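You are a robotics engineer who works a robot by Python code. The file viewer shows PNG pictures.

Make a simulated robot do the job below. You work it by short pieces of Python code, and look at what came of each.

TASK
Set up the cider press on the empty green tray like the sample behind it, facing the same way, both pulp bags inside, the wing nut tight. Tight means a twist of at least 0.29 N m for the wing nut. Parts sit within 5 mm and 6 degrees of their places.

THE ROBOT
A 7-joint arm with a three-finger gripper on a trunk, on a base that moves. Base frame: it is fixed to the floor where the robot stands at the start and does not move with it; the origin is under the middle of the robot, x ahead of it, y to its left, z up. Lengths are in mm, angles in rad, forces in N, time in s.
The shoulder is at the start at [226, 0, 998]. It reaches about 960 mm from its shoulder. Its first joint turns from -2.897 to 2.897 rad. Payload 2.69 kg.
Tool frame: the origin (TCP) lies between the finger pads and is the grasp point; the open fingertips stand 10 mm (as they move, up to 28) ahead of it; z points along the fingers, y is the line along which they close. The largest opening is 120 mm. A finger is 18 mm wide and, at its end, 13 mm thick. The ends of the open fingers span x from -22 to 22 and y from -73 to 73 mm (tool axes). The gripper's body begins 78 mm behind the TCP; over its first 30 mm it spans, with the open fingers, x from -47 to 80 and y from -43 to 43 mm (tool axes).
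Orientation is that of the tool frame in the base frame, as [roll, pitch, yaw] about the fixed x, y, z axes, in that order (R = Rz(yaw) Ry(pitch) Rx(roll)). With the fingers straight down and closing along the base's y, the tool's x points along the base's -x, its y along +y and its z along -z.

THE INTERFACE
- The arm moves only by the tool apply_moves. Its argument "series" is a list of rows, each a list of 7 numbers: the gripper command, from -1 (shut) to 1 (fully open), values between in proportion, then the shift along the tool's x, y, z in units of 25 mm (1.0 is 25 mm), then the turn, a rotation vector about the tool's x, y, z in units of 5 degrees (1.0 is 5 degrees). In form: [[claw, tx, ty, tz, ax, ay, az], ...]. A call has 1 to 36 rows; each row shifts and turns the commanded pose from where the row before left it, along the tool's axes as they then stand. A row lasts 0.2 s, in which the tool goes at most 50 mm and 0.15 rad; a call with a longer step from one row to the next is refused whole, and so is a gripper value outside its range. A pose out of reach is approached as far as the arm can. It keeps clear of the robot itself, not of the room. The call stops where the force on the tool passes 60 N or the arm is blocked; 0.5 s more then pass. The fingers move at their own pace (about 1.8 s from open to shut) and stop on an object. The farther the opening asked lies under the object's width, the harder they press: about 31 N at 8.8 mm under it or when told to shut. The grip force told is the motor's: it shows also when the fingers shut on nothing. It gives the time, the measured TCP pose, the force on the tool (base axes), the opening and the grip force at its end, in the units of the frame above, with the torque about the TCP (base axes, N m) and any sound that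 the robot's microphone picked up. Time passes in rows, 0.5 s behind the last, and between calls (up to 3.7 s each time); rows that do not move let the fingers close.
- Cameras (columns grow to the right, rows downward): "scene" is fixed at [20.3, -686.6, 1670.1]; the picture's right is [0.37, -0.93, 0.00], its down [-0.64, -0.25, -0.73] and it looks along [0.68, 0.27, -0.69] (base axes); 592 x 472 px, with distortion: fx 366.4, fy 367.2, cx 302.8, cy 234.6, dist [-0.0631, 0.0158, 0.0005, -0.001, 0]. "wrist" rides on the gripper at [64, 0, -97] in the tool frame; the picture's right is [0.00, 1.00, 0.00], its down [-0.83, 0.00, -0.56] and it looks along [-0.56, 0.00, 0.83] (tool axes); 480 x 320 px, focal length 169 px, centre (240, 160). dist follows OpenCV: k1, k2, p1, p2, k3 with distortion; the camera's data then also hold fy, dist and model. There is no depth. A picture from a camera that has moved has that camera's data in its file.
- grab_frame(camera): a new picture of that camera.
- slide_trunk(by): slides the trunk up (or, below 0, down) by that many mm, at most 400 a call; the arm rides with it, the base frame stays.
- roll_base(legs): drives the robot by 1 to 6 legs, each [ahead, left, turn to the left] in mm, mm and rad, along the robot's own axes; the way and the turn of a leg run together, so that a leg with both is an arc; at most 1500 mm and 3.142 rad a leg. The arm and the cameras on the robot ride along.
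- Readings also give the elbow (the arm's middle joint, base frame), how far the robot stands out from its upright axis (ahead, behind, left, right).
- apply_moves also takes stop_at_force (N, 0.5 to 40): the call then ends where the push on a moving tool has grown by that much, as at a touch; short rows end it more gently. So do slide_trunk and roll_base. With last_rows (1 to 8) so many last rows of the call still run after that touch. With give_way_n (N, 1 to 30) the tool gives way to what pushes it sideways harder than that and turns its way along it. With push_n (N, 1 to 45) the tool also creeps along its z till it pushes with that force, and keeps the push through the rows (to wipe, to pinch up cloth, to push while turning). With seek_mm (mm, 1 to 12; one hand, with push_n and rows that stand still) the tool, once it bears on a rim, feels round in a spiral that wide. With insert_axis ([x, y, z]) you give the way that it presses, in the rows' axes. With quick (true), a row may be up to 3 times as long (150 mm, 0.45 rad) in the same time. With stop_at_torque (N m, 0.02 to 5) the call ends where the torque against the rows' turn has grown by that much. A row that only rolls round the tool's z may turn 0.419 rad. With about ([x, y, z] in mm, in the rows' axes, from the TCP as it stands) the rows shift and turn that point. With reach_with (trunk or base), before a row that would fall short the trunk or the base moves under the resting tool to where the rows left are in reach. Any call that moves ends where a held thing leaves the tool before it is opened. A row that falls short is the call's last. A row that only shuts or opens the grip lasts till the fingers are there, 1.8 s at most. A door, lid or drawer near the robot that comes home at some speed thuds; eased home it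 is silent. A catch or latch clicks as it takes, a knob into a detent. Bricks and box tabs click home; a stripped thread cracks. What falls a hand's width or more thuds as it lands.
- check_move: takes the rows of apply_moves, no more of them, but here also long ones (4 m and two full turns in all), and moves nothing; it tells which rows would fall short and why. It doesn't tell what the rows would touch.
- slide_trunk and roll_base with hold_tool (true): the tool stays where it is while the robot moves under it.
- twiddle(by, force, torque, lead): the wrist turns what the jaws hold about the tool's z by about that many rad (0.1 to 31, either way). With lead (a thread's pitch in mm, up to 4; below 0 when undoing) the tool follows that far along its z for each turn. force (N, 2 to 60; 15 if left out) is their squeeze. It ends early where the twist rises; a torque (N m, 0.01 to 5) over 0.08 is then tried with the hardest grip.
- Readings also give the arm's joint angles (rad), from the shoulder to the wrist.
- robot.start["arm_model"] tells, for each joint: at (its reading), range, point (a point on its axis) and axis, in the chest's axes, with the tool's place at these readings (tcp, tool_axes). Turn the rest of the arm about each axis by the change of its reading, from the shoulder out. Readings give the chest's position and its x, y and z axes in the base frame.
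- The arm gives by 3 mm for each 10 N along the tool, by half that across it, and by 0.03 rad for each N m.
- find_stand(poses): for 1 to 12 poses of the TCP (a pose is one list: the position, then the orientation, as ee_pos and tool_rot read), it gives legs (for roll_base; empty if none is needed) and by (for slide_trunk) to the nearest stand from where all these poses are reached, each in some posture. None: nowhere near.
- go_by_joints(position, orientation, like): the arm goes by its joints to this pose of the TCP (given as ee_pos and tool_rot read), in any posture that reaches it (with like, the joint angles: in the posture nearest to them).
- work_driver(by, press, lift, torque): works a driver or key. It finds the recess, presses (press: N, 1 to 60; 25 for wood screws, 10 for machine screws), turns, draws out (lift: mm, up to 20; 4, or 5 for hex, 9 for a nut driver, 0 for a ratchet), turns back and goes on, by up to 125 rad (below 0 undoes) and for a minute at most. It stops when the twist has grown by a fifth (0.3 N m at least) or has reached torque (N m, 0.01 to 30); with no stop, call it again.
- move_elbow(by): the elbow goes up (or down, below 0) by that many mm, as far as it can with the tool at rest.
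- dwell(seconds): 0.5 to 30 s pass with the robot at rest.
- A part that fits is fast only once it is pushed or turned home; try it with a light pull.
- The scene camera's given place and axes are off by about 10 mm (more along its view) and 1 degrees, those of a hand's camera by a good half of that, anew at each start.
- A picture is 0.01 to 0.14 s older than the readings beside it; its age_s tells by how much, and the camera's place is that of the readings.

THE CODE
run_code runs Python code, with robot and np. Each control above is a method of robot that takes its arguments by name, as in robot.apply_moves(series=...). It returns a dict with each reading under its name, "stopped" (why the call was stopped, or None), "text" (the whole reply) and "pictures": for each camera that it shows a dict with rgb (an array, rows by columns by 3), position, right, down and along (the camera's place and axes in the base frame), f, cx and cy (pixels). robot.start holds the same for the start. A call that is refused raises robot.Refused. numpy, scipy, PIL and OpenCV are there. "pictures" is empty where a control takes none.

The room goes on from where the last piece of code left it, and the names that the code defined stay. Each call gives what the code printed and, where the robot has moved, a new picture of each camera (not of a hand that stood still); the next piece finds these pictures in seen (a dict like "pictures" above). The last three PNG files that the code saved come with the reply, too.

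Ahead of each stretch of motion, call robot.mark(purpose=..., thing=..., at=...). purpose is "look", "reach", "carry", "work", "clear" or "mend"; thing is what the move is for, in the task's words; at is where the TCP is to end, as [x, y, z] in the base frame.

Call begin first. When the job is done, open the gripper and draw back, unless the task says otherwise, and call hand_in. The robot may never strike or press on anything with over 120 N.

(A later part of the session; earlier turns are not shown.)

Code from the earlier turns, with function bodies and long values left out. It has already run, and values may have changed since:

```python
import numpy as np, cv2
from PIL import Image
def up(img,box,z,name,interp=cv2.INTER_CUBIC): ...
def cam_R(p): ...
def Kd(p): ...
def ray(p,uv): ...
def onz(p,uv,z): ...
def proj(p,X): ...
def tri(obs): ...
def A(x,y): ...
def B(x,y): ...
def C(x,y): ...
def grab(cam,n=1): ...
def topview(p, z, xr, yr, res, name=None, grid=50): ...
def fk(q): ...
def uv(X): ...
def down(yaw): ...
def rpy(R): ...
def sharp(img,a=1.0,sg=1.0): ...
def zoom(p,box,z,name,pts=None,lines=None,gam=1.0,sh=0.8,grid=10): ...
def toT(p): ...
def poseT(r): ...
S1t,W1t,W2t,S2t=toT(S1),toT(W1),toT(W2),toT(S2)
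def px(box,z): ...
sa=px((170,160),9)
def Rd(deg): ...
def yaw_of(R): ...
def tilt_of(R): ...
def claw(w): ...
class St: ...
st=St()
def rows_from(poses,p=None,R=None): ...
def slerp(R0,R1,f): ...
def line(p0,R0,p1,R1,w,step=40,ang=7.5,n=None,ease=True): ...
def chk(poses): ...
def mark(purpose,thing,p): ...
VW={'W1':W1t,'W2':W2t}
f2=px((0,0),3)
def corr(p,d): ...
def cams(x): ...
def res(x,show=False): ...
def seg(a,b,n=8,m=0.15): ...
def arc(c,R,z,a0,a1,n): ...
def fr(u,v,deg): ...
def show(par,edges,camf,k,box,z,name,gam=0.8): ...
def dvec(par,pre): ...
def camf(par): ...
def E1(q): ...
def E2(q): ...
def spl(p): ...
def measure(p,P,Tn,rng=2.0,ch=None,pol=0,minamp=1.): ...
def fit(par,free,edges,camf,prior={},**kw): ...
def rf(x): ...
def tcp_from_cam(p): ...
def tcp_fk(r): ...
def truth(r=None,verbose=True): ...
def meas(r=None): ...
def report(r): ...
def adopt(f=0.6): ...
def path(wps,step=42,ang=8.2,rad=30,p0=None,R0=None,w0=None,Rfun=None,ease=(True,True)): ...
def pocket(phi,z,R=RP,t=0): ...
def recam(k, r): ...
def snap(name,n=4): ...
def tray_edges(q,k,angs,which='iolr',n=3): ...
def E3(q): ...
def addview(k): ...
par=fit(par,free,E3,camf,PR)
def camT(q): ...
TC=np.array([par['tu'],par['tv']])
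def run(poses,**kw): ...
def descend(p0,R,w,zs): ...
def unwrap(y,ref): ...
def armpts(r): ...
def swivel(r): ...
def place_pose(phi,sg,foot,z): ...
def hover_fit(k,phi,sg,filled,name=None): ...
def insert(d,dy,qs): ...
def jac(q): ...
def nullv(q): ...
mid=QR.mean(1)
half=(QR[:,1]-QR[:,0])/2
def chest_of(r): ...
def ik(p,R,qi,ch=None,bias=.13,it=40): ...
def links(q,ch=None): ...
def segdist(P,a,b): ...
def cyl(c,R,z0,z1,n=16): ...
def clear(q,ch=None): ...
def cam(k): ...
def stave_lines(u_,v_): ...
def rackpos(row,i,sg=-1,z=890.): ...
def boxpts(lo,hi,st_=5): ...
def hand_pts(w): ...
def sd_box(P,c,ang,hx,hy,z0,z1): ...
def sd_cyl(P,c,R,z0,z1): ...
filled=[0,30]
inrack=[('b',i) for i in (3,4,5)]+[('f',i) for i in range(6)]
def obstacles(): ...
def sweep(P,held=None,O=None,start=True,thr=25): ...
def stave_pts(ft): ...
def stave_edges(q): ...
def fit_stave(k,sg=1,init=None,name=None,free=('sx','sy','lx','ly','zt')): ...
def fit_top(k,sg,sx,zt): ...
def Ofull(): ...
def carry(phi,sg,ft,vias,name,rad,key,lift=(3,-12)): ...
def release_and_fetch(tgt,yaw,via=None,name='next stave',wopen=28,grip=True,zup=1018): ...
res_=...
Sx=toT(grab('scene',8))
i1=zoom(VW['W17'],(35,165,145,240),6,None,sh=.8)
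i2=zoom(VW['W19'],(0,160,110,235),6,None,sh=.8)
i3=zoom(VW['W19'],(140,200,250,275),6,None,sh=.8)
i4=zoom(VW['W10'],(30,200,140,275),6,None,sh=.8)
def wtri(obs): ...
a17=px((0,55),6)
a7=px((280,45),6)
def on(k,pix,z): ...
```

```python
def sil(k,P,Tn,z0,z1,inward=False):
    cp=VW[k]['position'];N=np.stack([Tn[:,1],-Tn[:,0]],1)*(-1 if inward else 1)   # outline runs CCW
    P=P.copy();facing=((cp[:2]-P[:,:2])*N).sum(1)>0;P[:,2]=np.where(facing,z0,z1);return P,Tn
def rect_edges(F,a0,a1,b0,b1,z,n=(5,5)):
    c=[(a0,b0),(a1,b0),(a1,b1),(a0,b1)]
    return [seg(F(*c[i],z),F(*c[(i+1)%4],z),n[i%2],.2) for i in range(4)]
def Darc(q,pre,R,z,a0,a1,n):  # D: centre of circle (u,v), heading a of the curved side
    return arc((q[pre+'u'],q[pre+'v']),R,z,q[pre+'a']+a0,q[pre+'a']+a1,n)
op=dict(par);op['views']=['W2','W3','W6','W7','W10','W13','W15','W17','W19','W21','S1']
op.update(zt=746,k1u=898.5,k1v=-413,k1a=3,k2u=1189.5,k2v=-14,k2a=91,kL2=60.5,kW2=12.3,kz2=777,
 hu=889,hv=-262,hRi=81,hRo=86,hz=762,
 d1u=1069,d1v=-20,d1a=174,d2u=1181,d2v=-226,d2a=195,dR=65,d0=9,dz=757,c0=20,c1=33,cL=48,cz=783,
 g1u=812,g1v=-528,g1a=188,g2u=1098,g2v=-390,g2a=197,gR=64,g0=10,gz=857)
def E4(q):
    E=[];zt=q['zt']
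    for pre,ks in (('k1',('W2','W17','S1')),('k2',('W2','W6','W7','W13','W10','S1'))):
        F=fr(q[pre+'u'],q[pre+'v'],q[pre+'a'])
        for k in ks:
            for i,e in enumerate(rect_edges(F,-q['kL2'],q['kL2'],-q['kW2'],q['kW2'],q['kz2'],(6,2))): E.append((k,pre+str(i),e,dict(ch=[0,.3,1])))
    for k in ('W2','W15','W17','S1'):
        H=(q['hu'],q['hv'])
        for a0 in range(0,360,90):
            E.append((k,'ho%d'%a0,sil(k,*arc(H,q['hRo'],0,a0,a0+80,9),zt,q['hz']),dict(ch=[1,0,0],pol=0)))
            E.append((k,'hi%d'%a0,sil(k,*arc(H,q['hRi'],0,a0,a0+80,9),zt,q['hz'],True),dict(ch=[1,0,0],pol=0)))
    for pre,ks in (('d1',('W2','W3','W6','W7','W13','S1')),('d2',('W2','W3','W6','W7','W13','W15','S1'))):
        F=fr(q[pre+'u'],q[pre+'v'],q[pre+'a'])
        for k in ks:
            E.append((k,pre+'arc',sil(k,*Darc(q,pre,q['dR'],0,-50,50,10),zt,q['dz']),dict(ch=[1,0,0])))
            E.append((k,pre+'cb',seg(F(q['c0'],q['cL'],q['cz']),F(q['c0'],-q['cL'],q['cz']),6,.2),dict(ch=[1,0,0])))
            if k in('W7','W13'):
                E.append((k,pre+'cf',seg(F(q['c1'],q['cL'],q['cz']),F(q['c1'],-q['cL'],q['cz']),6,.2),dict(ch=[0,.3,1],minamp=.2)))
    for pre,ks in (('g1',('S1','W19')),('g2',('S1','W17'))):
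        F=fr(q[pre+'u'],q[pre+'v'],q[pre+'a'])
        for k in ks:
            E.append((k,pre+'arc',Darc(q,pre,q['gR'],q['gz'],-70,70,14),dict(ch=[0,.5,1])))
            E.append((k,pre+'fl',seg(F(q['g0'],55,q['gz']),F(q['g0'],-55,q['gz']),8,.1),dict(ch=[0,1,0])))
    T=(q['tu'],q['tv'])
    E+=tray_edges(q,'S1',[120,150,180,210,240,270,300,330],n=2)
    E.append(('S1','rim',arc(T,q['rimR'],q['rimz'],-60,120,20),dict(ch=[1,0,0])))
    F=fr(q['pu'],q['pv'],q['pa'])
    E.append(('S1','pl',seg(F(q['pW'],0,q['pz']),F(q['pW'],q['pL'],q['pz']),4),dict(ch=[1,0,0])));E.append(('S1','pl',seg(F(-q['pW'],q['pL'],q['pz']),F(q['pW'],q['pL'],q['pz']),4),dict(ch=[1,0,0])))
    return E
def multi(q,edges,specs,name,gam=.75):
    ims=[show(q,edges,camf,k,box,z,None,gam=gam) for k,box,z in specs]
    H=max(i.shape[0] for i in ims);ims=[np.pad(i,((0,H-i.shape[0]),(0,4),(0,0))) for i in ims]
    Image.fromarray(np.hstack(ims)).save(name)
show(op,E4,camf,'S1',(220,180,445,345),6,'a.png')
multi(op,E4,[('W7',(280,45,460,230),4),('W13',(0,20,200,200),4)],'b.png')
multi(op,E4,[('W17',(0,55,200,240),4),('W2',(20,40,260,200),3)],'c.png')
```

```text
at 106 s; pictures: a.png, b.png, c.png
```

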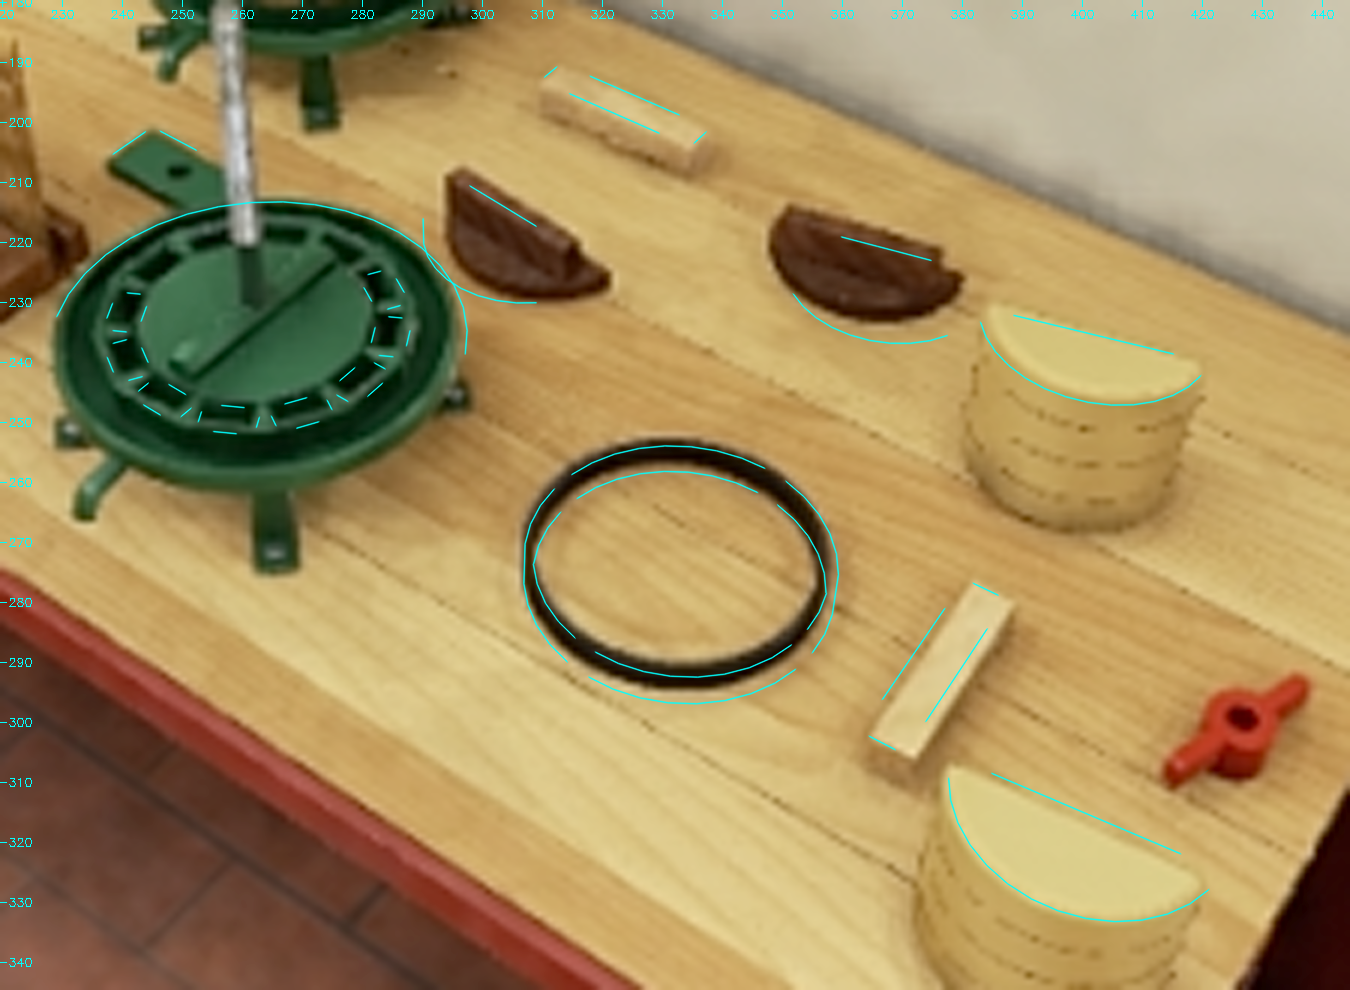

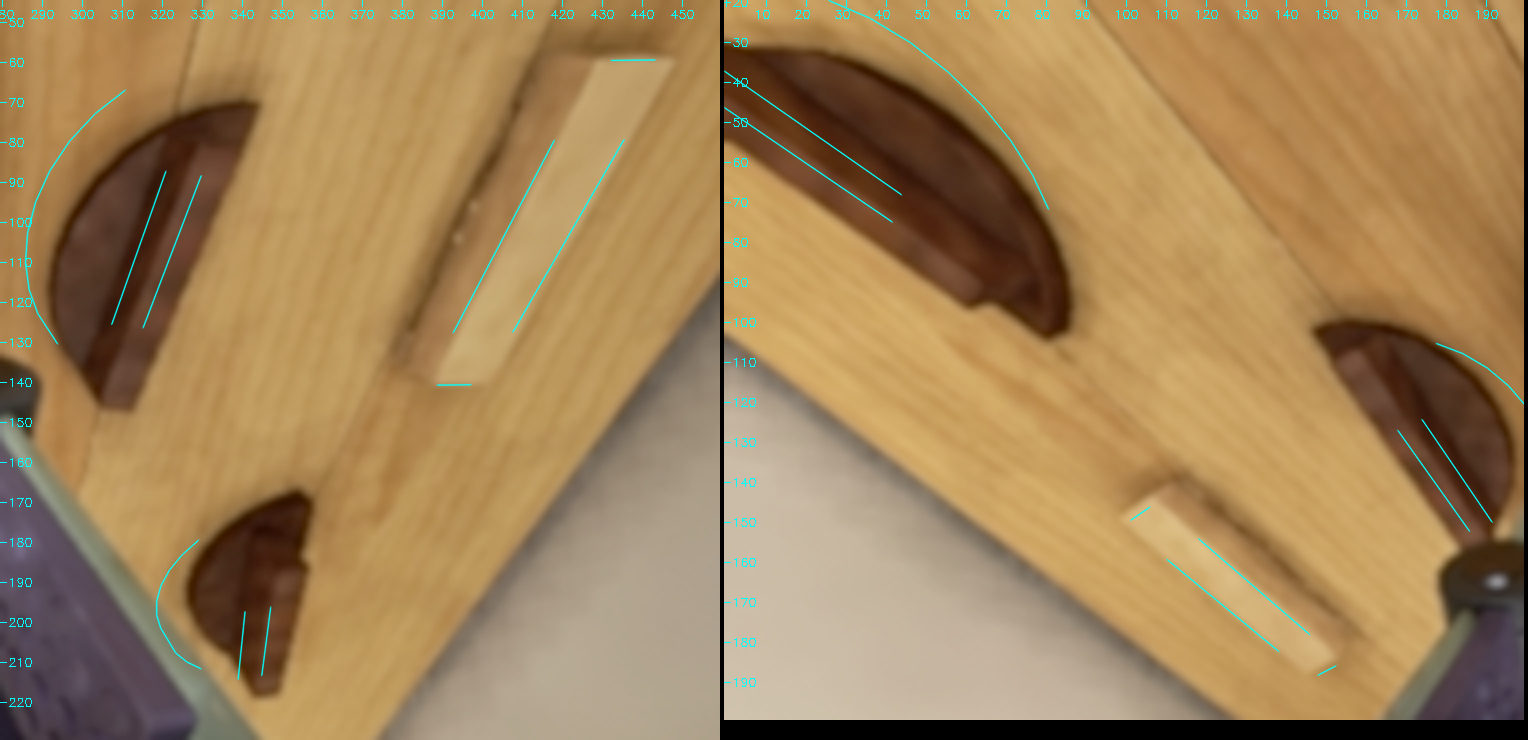

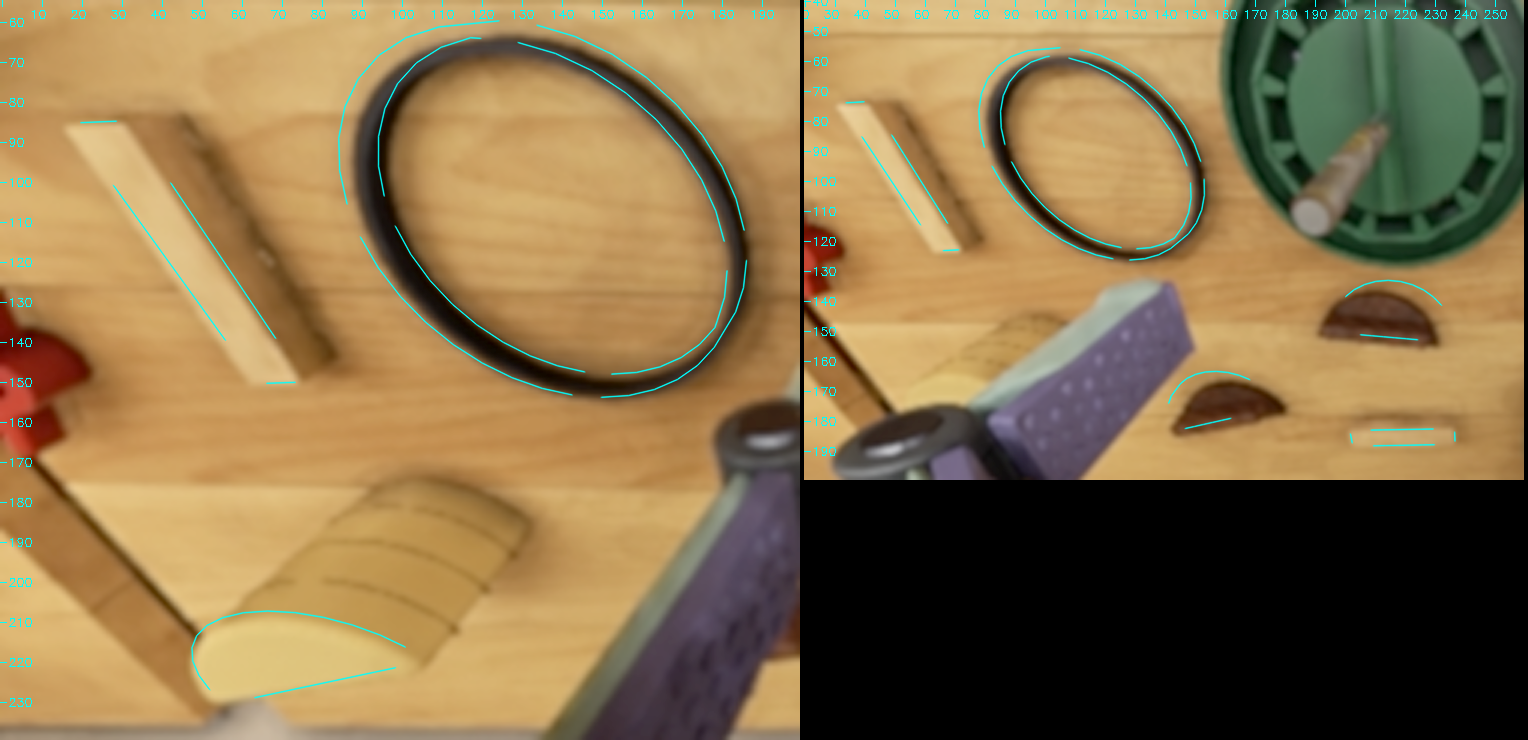

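```python
op.update(d1u=1081,d1v=-26,d2u=1197,d2v=-216,k1v=-414,k1a=2,hu=891,hv=-259,hRi=79.5,hRo=85,zt=749,hz=764,g1u=808,g1a=189,g1v=-527,gR=62)
fo=['zt','k1u','k1v','k1a','k2u','k2v','k2a','kL2','kW2','kz2','hu','hv','hRi','hRo','hz','d1u','d1v','d1a','d2u','d2v','d2a','dR','c0','c1','cz','g1u','g1v','g1a','g2u','g2v','g2a','gR','g0','gz','s_x','s_y','s_z','s_a','s_b','s_c']
PO={'s_x':(0,8),'s_y':(0,8),'s_z':(0,12),'s_a':(0,.8),'s_b':(0,.8),'s_c':(0,.8),'dR':(65,2),'gR':(62,3)}
ev=[]
for k in ('W2','W6','W7','W10','W13','W15','W17','W19'):
    for c_ in 'xyz': PO['e_'+k+c_]=(0,.7);ev.append('e_'+k+c_);op['e_'+k+c_]=0.
    for c_ in 'abc': PO['e_'+k+c_]=(0,.06);ev.append('e_'+k+c_);op['e_'+k+c_]=0.
op=fit(op,fo,E4,camf,PO,iters=3,rngs=(3,2.5,2),verbose=False)
op=fit(op,fo+ev,E4,camf,PO,iters=2,rngs=(1.5,1.2))
show(op,E4,camf,'S1',(220,180,445,345),6,'a.png')
multi(op,E4,[('W7',(280,45,460,230),4),('W13',(0,20,200,200),4)],'b.png')
multi(op,E4,[('W17',(0,55,200,240),4),('W19',(0,130,180,280),4)],'c.png')
```

```text
zt=741.62(0.68)  k1u=902.23(0.46)  k1v=-426.15(0.91)  k1a=2.98(0.35)  k2u=1198.24(0.84)  k2v=-15.58(0.37)  k2a=91.59(0.23)  kL2=62.10(0.18)  kW2=12.98(0.09)  kz2=768.44(0.70)  hu=893.39(0.36)  hv=-262.11(0.55)  hRi=79.46(0.20)  hRo=86.34(0.22)  hz=757.73(0.70)  d1u=1082.14(0.82)  d1v=-35.23(0.40)  d1a=173.31(0.31)  d2u=1196.05(0.96)  d2v=-214.46(0.61)  d2a=192.31(0.37)  dR=66.31(0.61)  c0=25.91(0.91)  c1=42.06(0.89)  cz=785.69(0.94)  g1u=809.59(1.36)  g1v=-536.39(1.30)  g1a=185.52(0.47)  g2u=1109.53(1.55)  g2v=-400.19(1.17)  g2a=193.09(0.70)  gR=64.96(0.90)  g0=13.62(1.09)  gz=851.95(0.82)  s_x=1.24(2.52)  s_y=6.54(2.06)  s_z=-26.70(2.71)  s_a=-0.39(0.09)  s_b=0.05(0.11)  s_c=0.39(0.06)
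edges 141 off: ['W10/k23:-0.69', 'W15/ho180:none', 'W15/hi180:none', 'W17/hi180:-0.33', 'W6/d1cb:-0.37', 'W19/g1arc:-0.49', 'S1/180o:0.51', 'S1/240r:-0.31', 'S1/270i:0.42', 'S1/300i:0.34', 'S1/300o:-0.36', 'S1/330i:-0.50', 'S1/330o:-0.94']
at 106 s; pictures: a.png, b.png, c.png
```

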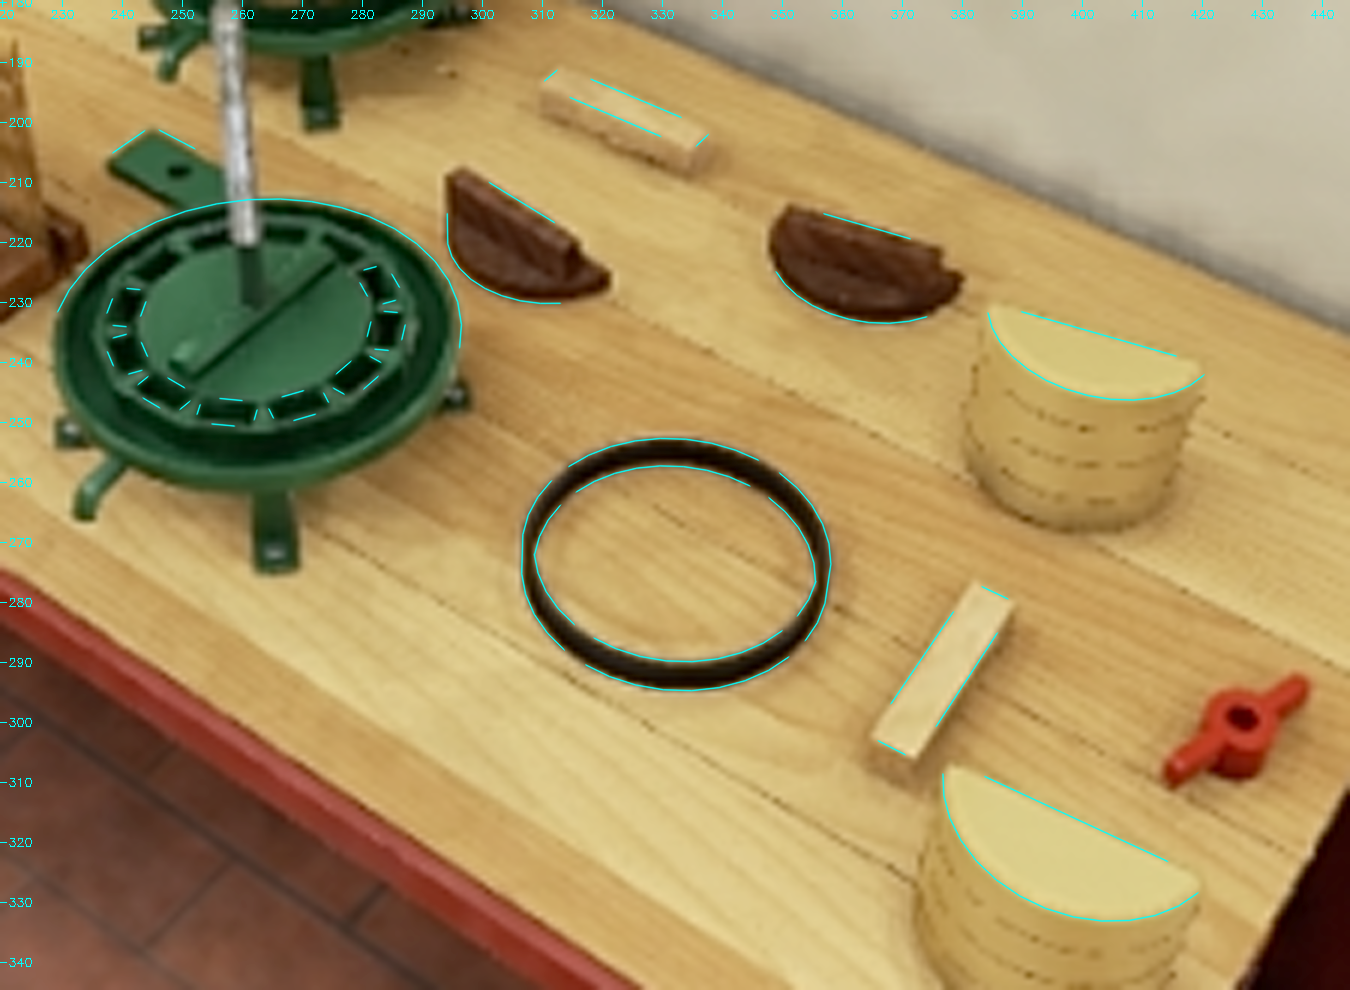

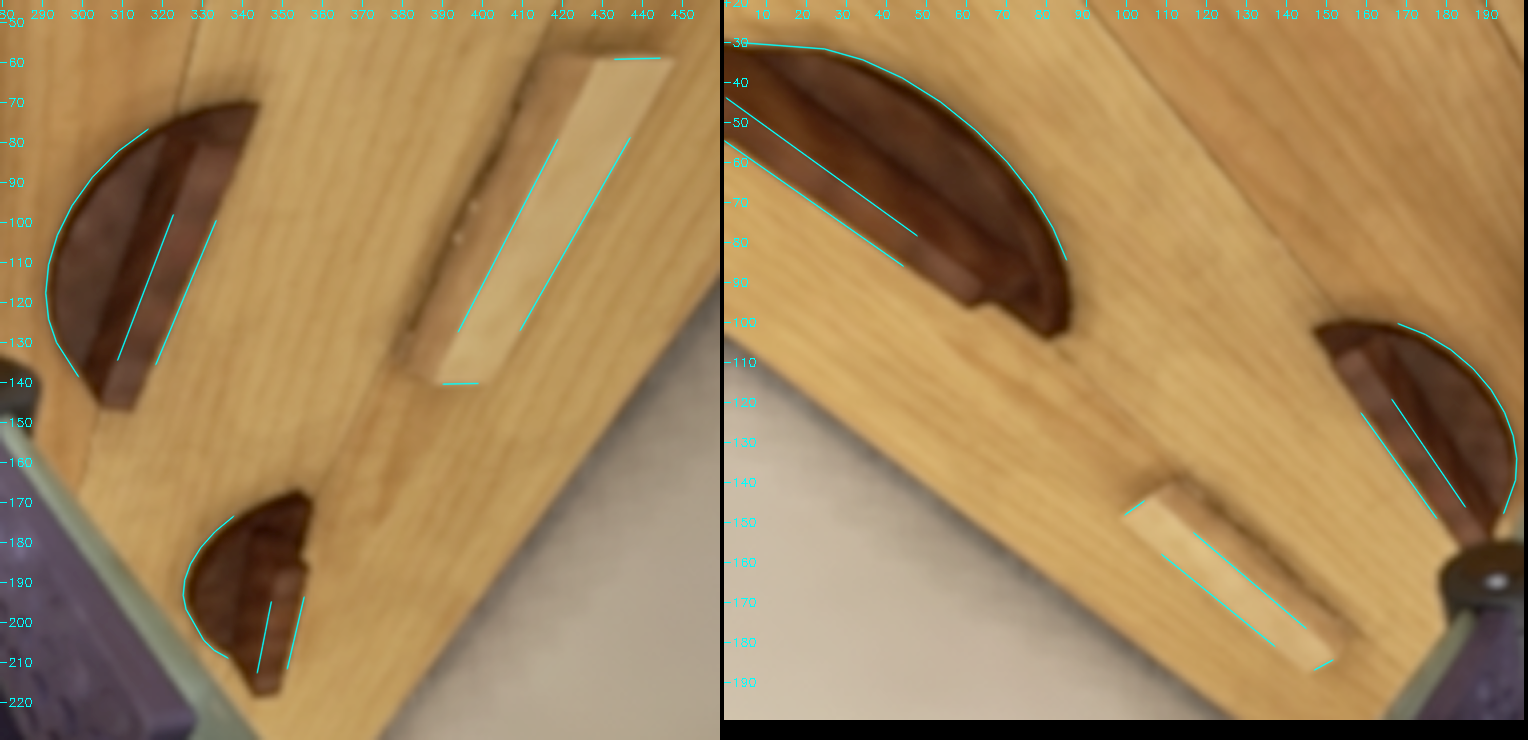

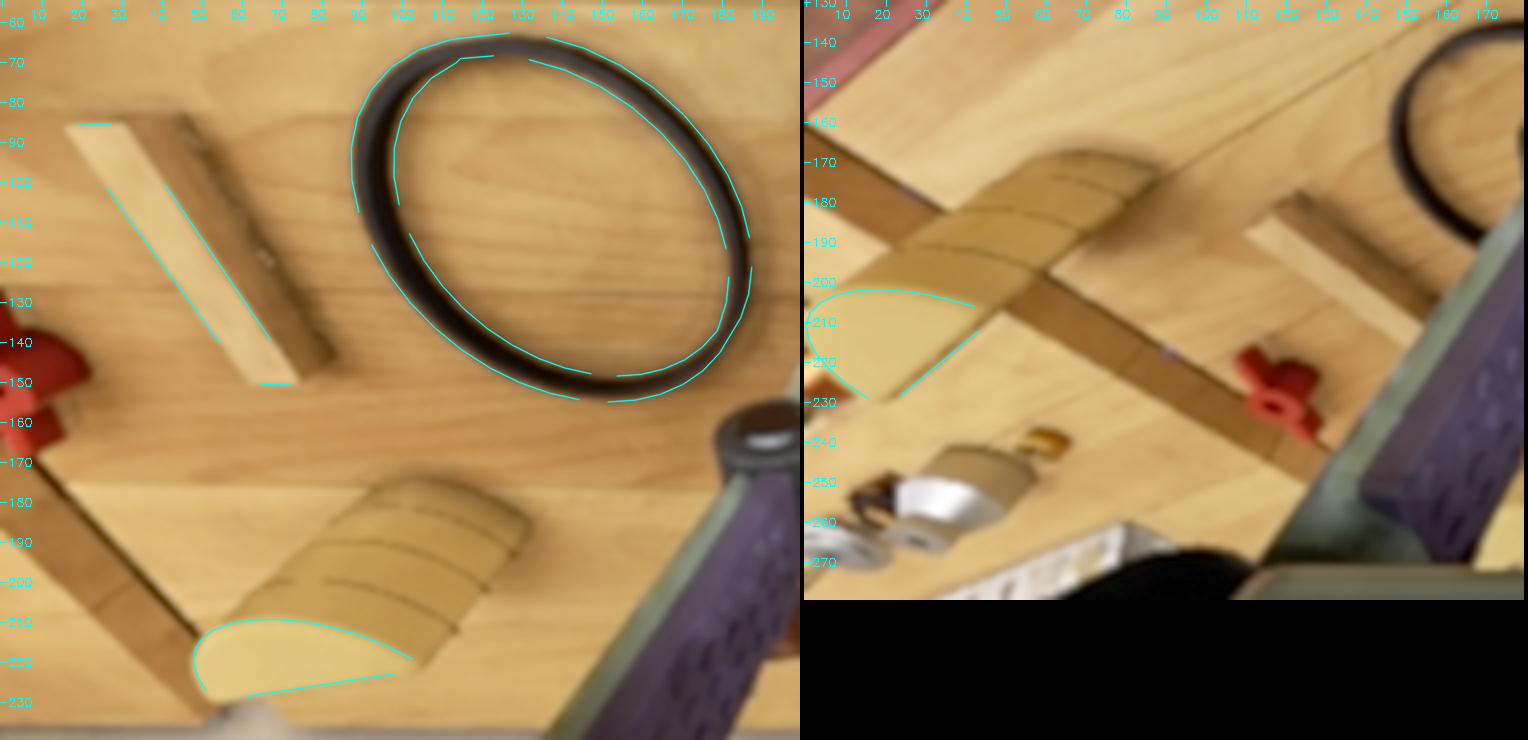

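```python
d,dy,q=res_
fz=insert(d,dy,q)
if abs(fz-805.5)<3:
    filled.append(180)
    r=release_and_fetch(rackpos('f',3,z=889)+[0,1,0],89.8,via=[([772,120,1034],90),([787,300,1015],90)],name='ninth stave')
    if r:
        inrack.remove(('f',3));p=snap('W24',3)
        ft=fit_top('W24',-1,355.4-st.mp[1],st.mp[2]-923.3);ft[1]=1.8;print(ft)
        adopt(.4)
        res_=carry(150,-1,ft,[([742,330],.05),([745,175],.5),(pocket(150,0,R=82,t=-34),1)],'ninth stave',[14,30,40,14],'W25',lift=(-4,0))
```

```text
t 108.6 stop stopped in row 8: the force on the tool changed by as much as was asked; the commanded pose now lies on the row's line, as far along as the tool got | p [765.5   8.5 943.2] yaw 89.76 tilt [0.09 0.14] | err [ 0.8 -0.3  2.5] [ 0.14 -0.09 -0.25] | F [-0.1  0.6 -0.2] M [ 0.04  0.03 -0.01] | w 14.1 30.9
   q [0.817, 1.775, -1.14, 2.457, -1.108, 1.67, 0.131] elbow [ 779. -350. 1125.] trunk [-616.0, -3.0]
   >> stopped in row 8: the force on the tool changed by as much as was asked; the commanded pose now lies on the row's line, as far along as the tool got
foot z 805.2 (seated about 803.8)
clearance {'s210': (7.4, 2), 's180': (5.2, 2), 'f3': (6.9, 14)}
17 rows
t 113.3 stop None | p [788.4 358.8 891. ] yaw 89.80 tilt [0.06 0.1 ] | err [ 0.1 -1.   2. ] [ 0.1  -0.06  0.  ] | F [ 0.2  0.4 -0.2] M [-0.01 -0.    0.02] | w 14.1 30.3
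   q [-0.248, 1.817, -1.581, 1.606, -1.326, 1.55, 0.272] elbow [ 850.    2. 1122.] trunk [-616.0, -3.0]
(array([ 850.,    2., 1123.]), {'spindle': 2, 'basket': 65, 'sample': 205, 'rack': 150})
sx=-4.52(0.19)  zt=-31.90(0.23)
edges 3 off: []
[ -4.52    1.8   138.101]
12 rows, yaw 89.8 -> 59.9
clearance {'s180': (4.3, 12), 'f2': (6.3, 4), 'tray': (10.5, 12), 'rib': (14.0, 12)}
t 116.1 stop None | p [777.7  43.7 971. ] yaw 59.97 tilt [0.11 0.43] | err [-0.6 -0.9  0.4] [ 0.43 -0.11  0.04] | F [ 0.5  0.5 -0.5] M [0.02 0.01 0.01] | w 14.1 31.1
   q [0.707, 1.85, -1.129, 2.342, -1.065, 1.667, 0.667] elbow [ 798. -316. 1152.] trunk [-616.0, -3.0]
du=-1.22(0.21)  dv=-0.25(0.22)  dz=-0.70(0.46)  ra=-0.00(0.06)  rb=0.02(0.07)  rc=0.19(0.11)
edges 15 off: ['W25/90i:0.33']
sx=-4.30(0.22)  sy=-0.12(0.08)  lx=0.19(0.09)  ly=0.51(0.08)  zt=-32.06(0.35)
edges 7 off: []
foot in tool [ -3.83   1.12 137.94] | need radial -2.03 tang -0.24 dz -11.0 dyaw -0.22
at 116 s; pictures: scene, wrist, a.png
```

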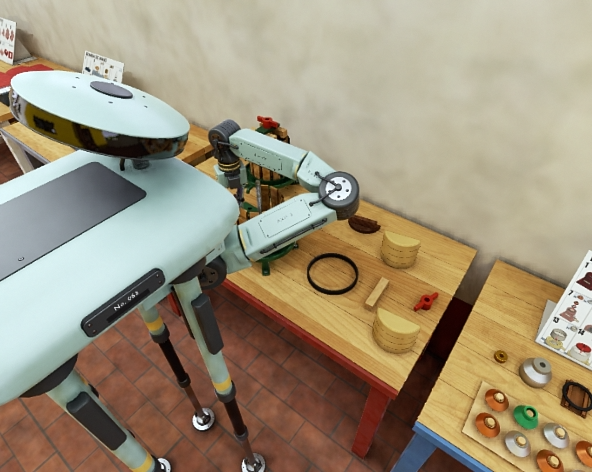

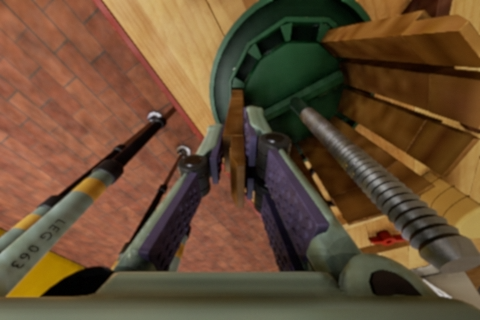

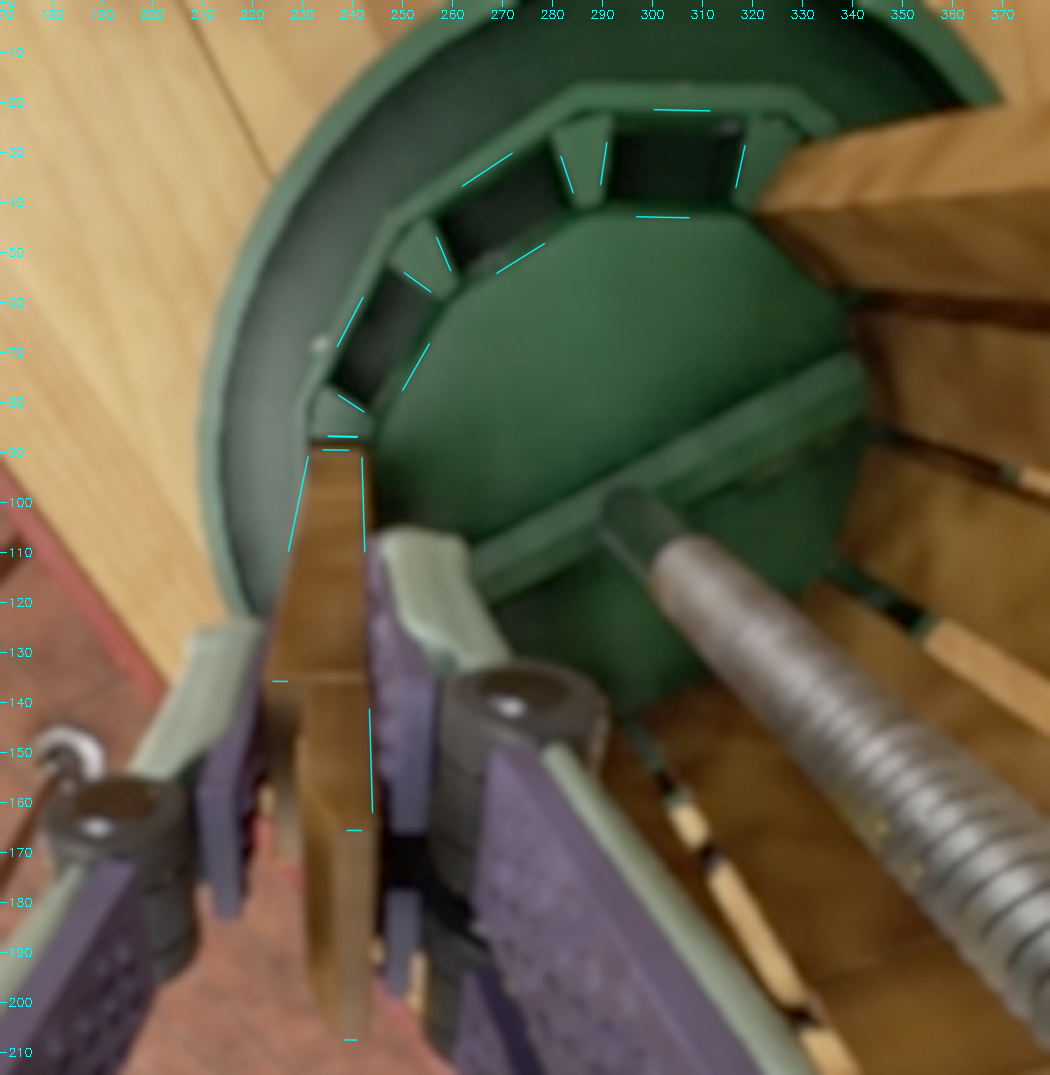

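```python
d,dy,q=res_
fz=insert(d,dy,q)
if abs(fz-805.5)<3:
    filled.append(150)
    r=release_and_fetch(rackpos('f',2,z=890)+[0,1,0],89.8,via=[([782,130,1034],72),([787,260,1015],88)],name='tenth stave')
    if r:
        inrack.remove(('f',2));p=snap('W26',3)
        ft=fit_top('W26',-1,309.6-st.mp[1],st.mp[2]-923.3);ft[1]=1.5;print(ft)
        adopt(.4)
        res_=carry(120,-1,ft,[([834,285],.05),([836,170],.55),(pocket(120,0,R=92,t=-24),1)],'tenth stave',[14,30,40,12],'W27',lift=(4,0))
```

```text
t 118.4 stop stopped in row 8: the force on the tool changed by as much as was asked; the commanded pose now lies on the row's line, as far along as the tool got | p [779.9  43.6 943.3] yaw 59.99 tilt [0.02 0.34] | err [-0.3 -0.2  5.8] [ 0.34 -0.02  0.28] | F [-0.2 -0.1 -0.4] M [-0.01  0.02 -0.02] | w 14.1 30.9
   q [0.705, 1.817, -1.197, 2.375, -1.133, 1.635, 0.675] elbow [ 803. -317. 1140.] trunk [-616.0, -3.0]
   >> stopped in row 8: the force on the tool changed by as much as was asked; the commanded pose now lies on the row's line, as far along as the tool got
foot z 805.4 (seated about 803.8)
clearance {'s180': (6.6, 2), 's150': (6.9, 2), 'f2': (6.9, 12)}
15 rows
t 122.5 stop None | p [787.9 315.3 890.6] yaw 89.81 tilt [0.11 0.05] | err [-0.4  1.5  0.6] [ 0.05 -0.11  0.01] | F [-0.3 -0.5  0.4] M [0.02 0.01 0.04] | w 14.1 28.7
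   q [-0.126, 1.822, -1.553, 1.758, -1.323, 1.541, 0.304] elbow [ 860.  -41. 1128.] trunk [-616.0, -3.0]
(array([ 861.,  -39., 1125.]), {'spindle': 16, 'basket': 69, 'sample': 211, 'rack': 149})
sx=-5.36(0.23)  zt=-32.93(0.25)
edges 3 off: ['W26/topn:0.62']
[ -5.358   1.5   137.069]
12 rows, yaw 89.8 -> 29.9
clearance {'s150': (5.0, 12), 'f1': (6.8, 4), 'tray': (10.5, 12)}
t 125.4 stop None | p [809.3  73.5 971. ] yaw 30.21 tilt [0.09 0.25] | err [-0.2  1.8  1.4] [ 0.25 -0.09  0.27] | F [ 0.1 -0.2 -1. ] M [ 0.   -0.04 -0.01] | w 14.1 31.1
   q [0.634, 1.925, -1.227, 2.222, -1.086, 1.607, 1.122] elbow [ 804. -287. 1174.] trunk [-616.0, -3.0]
du=-0.89(0.18)  dv=0.45(0.27)  dz=-0.12(0.52)  ra=0.00(0.06)  rb=0.01(0.06)  rc=0.25(0.19)
edges 11 off: ['W27/90l:0.33']
sx=-4.70(0.35)  sy=-0.11(0.08)  lx=-0.24(0.13)  ly=0.39(0.08)  zt=-33.48(0.40)
edges 7 off: ['W27/topn:-0.36', 'W27/sh:0.88']
foot in tool [ -5.26   0.81 136.52] | need radial -3.59 tang 0.75 dz -13.0 dyaw -0.52
at 125 s; pictures: scene, wrist, a.png
```

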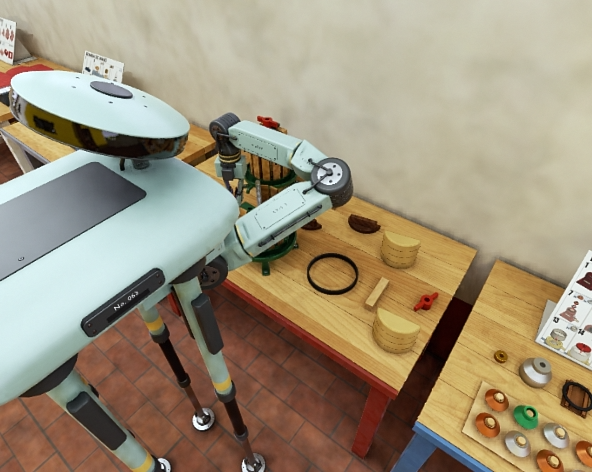

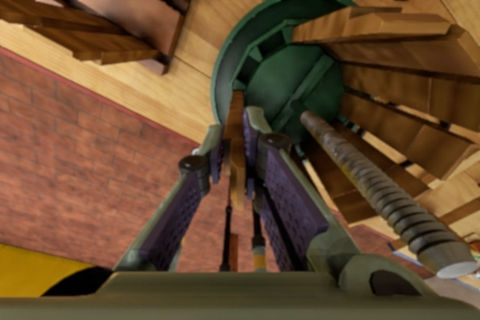

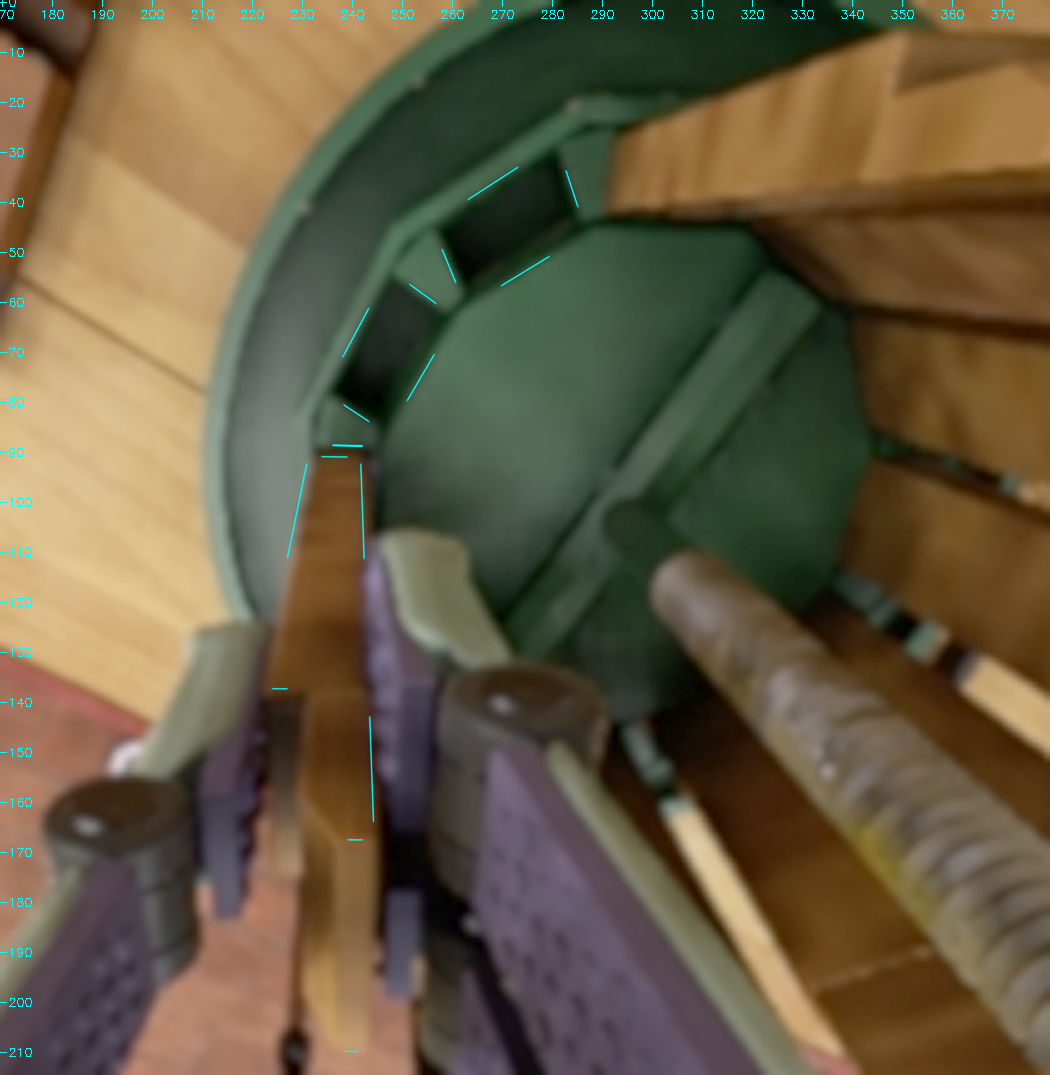

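```python
d,dy,q=res_
d=d.copy();d[:2]*=0.8
fz=insert(d,dy*.6,q)
if abs(fz-805.5)<3:
    filled.append(120)
    r=release_and_fetch(rackpos('f',1,z=890)+[0,.5,0],89.8,via=[([800,150,1034],55),([789,235,1015],86)],name='eleventh stave')
    if r:
        inrack.remove(('f',1));p=snap('W28',3)
        ft=fit_top('W28',-1,263.6-st.mp[1],st.mp[2]-923.3);ft[1]=1.3;print(ft)
        adopt(.4)
        res_=carry(90,-1,ft,[([838,245],.1),([858,150],.75),(pocket(90,0,R=100,t=-16),1)],'eleventh stave',[14,30,30,12],'W29',lift=(4,0))
```

```text
t 127.7 stop stopped in row 8: the force on the tool changed by as much as was asked; the commanded pose now lies on the row's line, as far along as the tool got | p [809.7  69.8 944.4] yaw 29.67 tilt [0.26 0.18] | err [-0.7  0.9  9.8] [ 0.18 -0.26  0.05] | F [ 0.5  0.7 -0.9] M [ 0.13 -0.01  0.03] | w 14.1 30.7
   q [0.644, 1.902, -1.285, 2.262, -1.141, 1.566, 1.136] elbow [ 807. -293. 1168.] trunk [-616.0, -3.0]
   >> stopped in row 8: the force on the tool changed by as much as was asked; the commanded pose now lies on the row's line, as far along as the tool got
foot z 807.9 (seated about 803.8)
clearance {'s150': (6.9, 2), 's120': (6.6, 1), 'f1': (6.9, 13)}
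16 rows
t 132.2 stop None | p [788.8 265.7 890.7] yaw 89.96 tilt [-0.01 -0.1 ] | err [ 0.5 -1.6  0.7] [-0.1   0.01  0.16] | F [1.2 0.5 0. ] M [-0.01 -0.   -0.02] | w 14.1 26.5
   q [0.009, 1.78, -1.487, 1.906, -1.346, 1.581, 0.325] elbow [ 869.  -84. 1113.] trunk [-616.0, -3.0]
(array([ 871.,  -86., 1113.]), {'spindle': 27, 'basket': 57, 'sample': 217, 'rack': 150})
sx=-2.96(0.23)  zt=-32.49(0.27)
edges 3 off: ['W28/topn:0.34']
[ -2.962   1.3   137.515]
15 rows, yaw 89.9 -> -0.1
clearance {'s120': (2.8, 15), 'f0': (10.2, 4), 'tray': (10.5, 15)}
t 135.7 stop None | p [847.8  79.  969.8] yaw 359.89 tilt [-0.43  0.03] | err [ 1.1 -0.2 -0.2] [ 0.03  0.43 -0.04] | F [ 0.2 -0.1 -1.1] M [-0.02 -0.05 -0.02] | w 14.1 31.1
   q [0.606, 1.932, -1.292, 2.107, -1.112, 1.611, 1.553] elbow [ 811. -277. 1177.] trunk [-616.0, -3.0]
du=0.11(0.20)  dv=1.44(0.25)  dz=0.08(0.61)  ra=0.01(0.06)  rb=0.00(0.06)  rc=0.06(0.17)
edges 7 off: ['W29/60i:0.50', 'W29/60l:0.35']
sx=-2.93(0.22)  sy=0.13(0.07)  lx=0.09(0.09)  ly=0.10(0.08)  zt=-32.01(0.31)
edges 7 off: ['W29/topn:0.38']
foot in tool [ -2.72   0.36 137.99] | need radial -2.33 tang 0.39 dz -10.6 dyaw -0.02
at 136 s; pictures: scene, wrist, a.png
```

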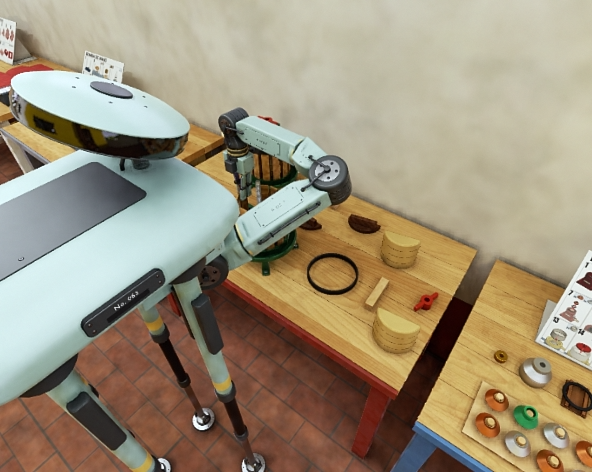

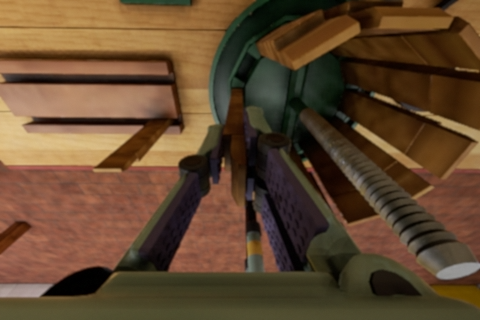

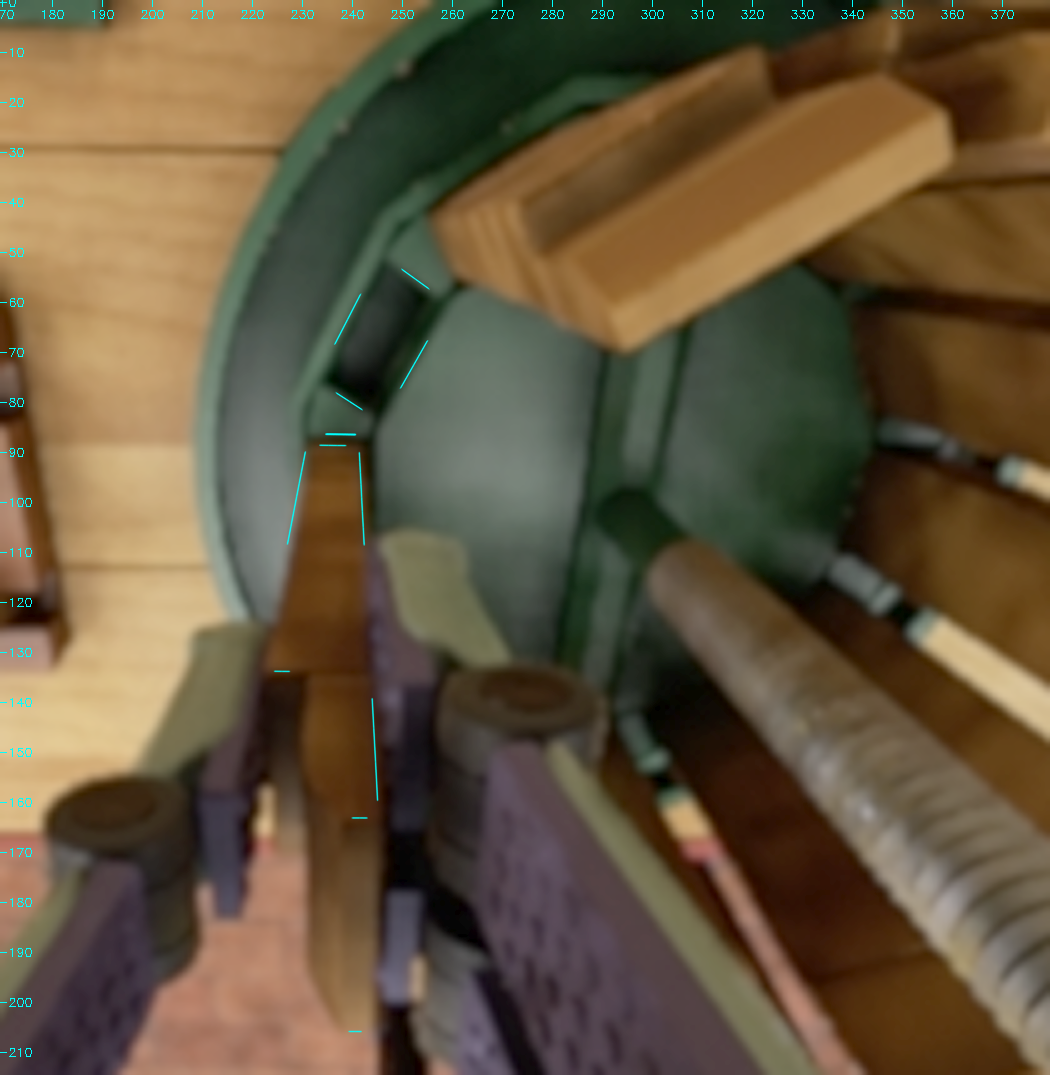

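```python
d,dy,q=res_
d=d.copy();d[:2]*=0.8
fz=insert(d,dy*.6,q)
if abs(fz-805.5)<3:
    filled.append(90)
    g=st.p.copy();y0=unwrap(yaw_of(st.R),st.yaw);tgt=rackpos('f',0,sg=1,z=890);w=28
    P=[(g,st.R,w)]+path([(g,y0,w),([g[0],g[1],1032],y0,w),([812,170,1030],y0+130,w),([tgt[0],tgt[1],985],269.8,w),(tgt+[0,0,6],269.8,w)],rad=[14,40,10],ang=8.45)+[(tgt,Rd(269.8),w),(tgt,Rd(269.8),0.)]
    print(len(P),y0);sweep(P[:-1],None,Ofull(),thr=15)
    qi=np.array(st.last['joint angles']);qi[6]=-2.7;qq,e=ik(tgt,Rd(269.8),qi,bias=.05);print(qq,clear(qq))
    chk(P[:36])
```

```text
t 137.9 stop stopped in row 8: the force on the tool changed by as much as was asked; the commanded pose now lies on the row's line, as far along as the tool got | p [846.2  76.  943.6] yaw 359.94 tilt [0.02 0.41] | err [-0.2 -1.3  6.2] [ 0.41 -0.02  0.02] | F [-0.5  1.5  0. ] M [ 0.07  0.01 -0.01] | w 14.1 31.2
   q [0.62, 1.906, -1.337, 2.155, -1.166, 1.564, 1.566] elbow [ 811. -284. 1163.] trunk [-615.0, -2.0]
   >> stopped in row 8: the force on the tool changed by as much as was asked; the commanded pose now lies on the row's line, as far along as the tool got
foot z 805.6 (seated about 803.8)
40 -0.07714799164671149
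clearance {'s120': (7.2, 1), 's90': (5.1, 1), 'f0': (7.0, 39)}
[ 0.13   1.668 -1.386  2.042 -1.399  1.69  -2.789] (array([ 878., -130., 1077.]), {'spindle': 7, 'basket': 35, 'sample': 226, 'rack': 147})
every row is in reach
at 138 s; pictures: scene, wrist
```

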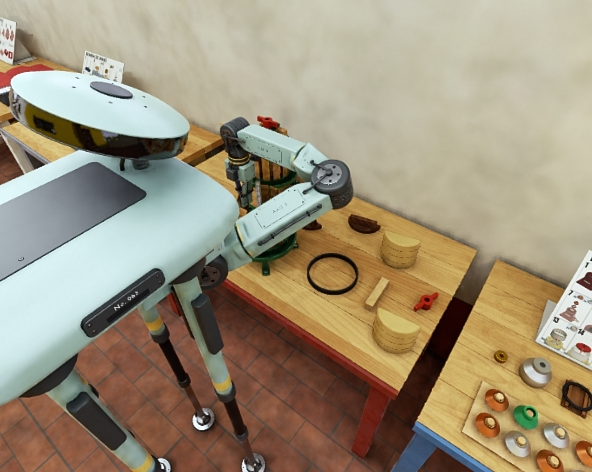

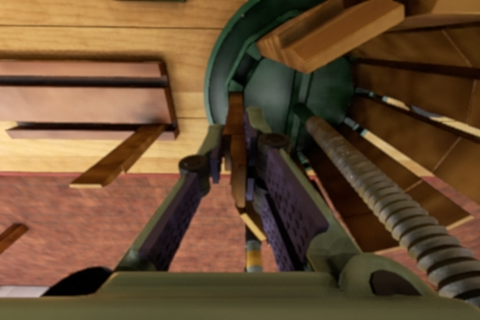

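```python
tgt=rackpos('f',0,sg=1,z=893)
P=[(g,st.R,w)]+path([(g,y0,w),([g[0],g[1],1032],y0+8,w),([812,170,1025],y0+150,w),([tgt[0],tgt[1],960],269.8,w)],rad=[14,40],ang=8.5,ease=(False,True))
print(len(P));b=sweep(P,None,Ofull(),thr=15)
if len(P)<=36 and min(v[0] for v in b.values())>2:
    mark('reach','last stave',tgt);r=run(P);st.yaw=269.8
    qn=np.array(r['joint angles']);print(clear(qn),nullv(qn)@((qn-mid)/half**2))
    p=snap('W30',3);zoom(p,(160,0,320,220),4,'a.png',lines=stave_lines(795.3,217.3),gam=.7)
```

```text
35
clearance {'s120': (7.2, 1), 's90': (4.9, 2), 'f0': (13.0, 35)}
t 145.7 stop None | p [788.3 217.8 962. ] yaw 269.99 tilt [-0.23 -0.05] | err [-0.   0.5  2. ] [-0.05  0.23  0.19] | F [-0.   0.8 -0.4] M [ 0.01 -0.02 -0.02] | w 28.0 0.0
   q [0.117, 1.763, -1.271, 1.972, -1.269, 1.765, -2.808] elbow [ 871. -126. 1115.] trunk [-615.0, -2.0]
(array([ 872., -125., 1114.]), {'spindle': 52, 'basket': 67, 'sample': 251, 'rack': 211}) 0.08487796977675358
at 146 s; pictures: scene, wrist, a.png
```

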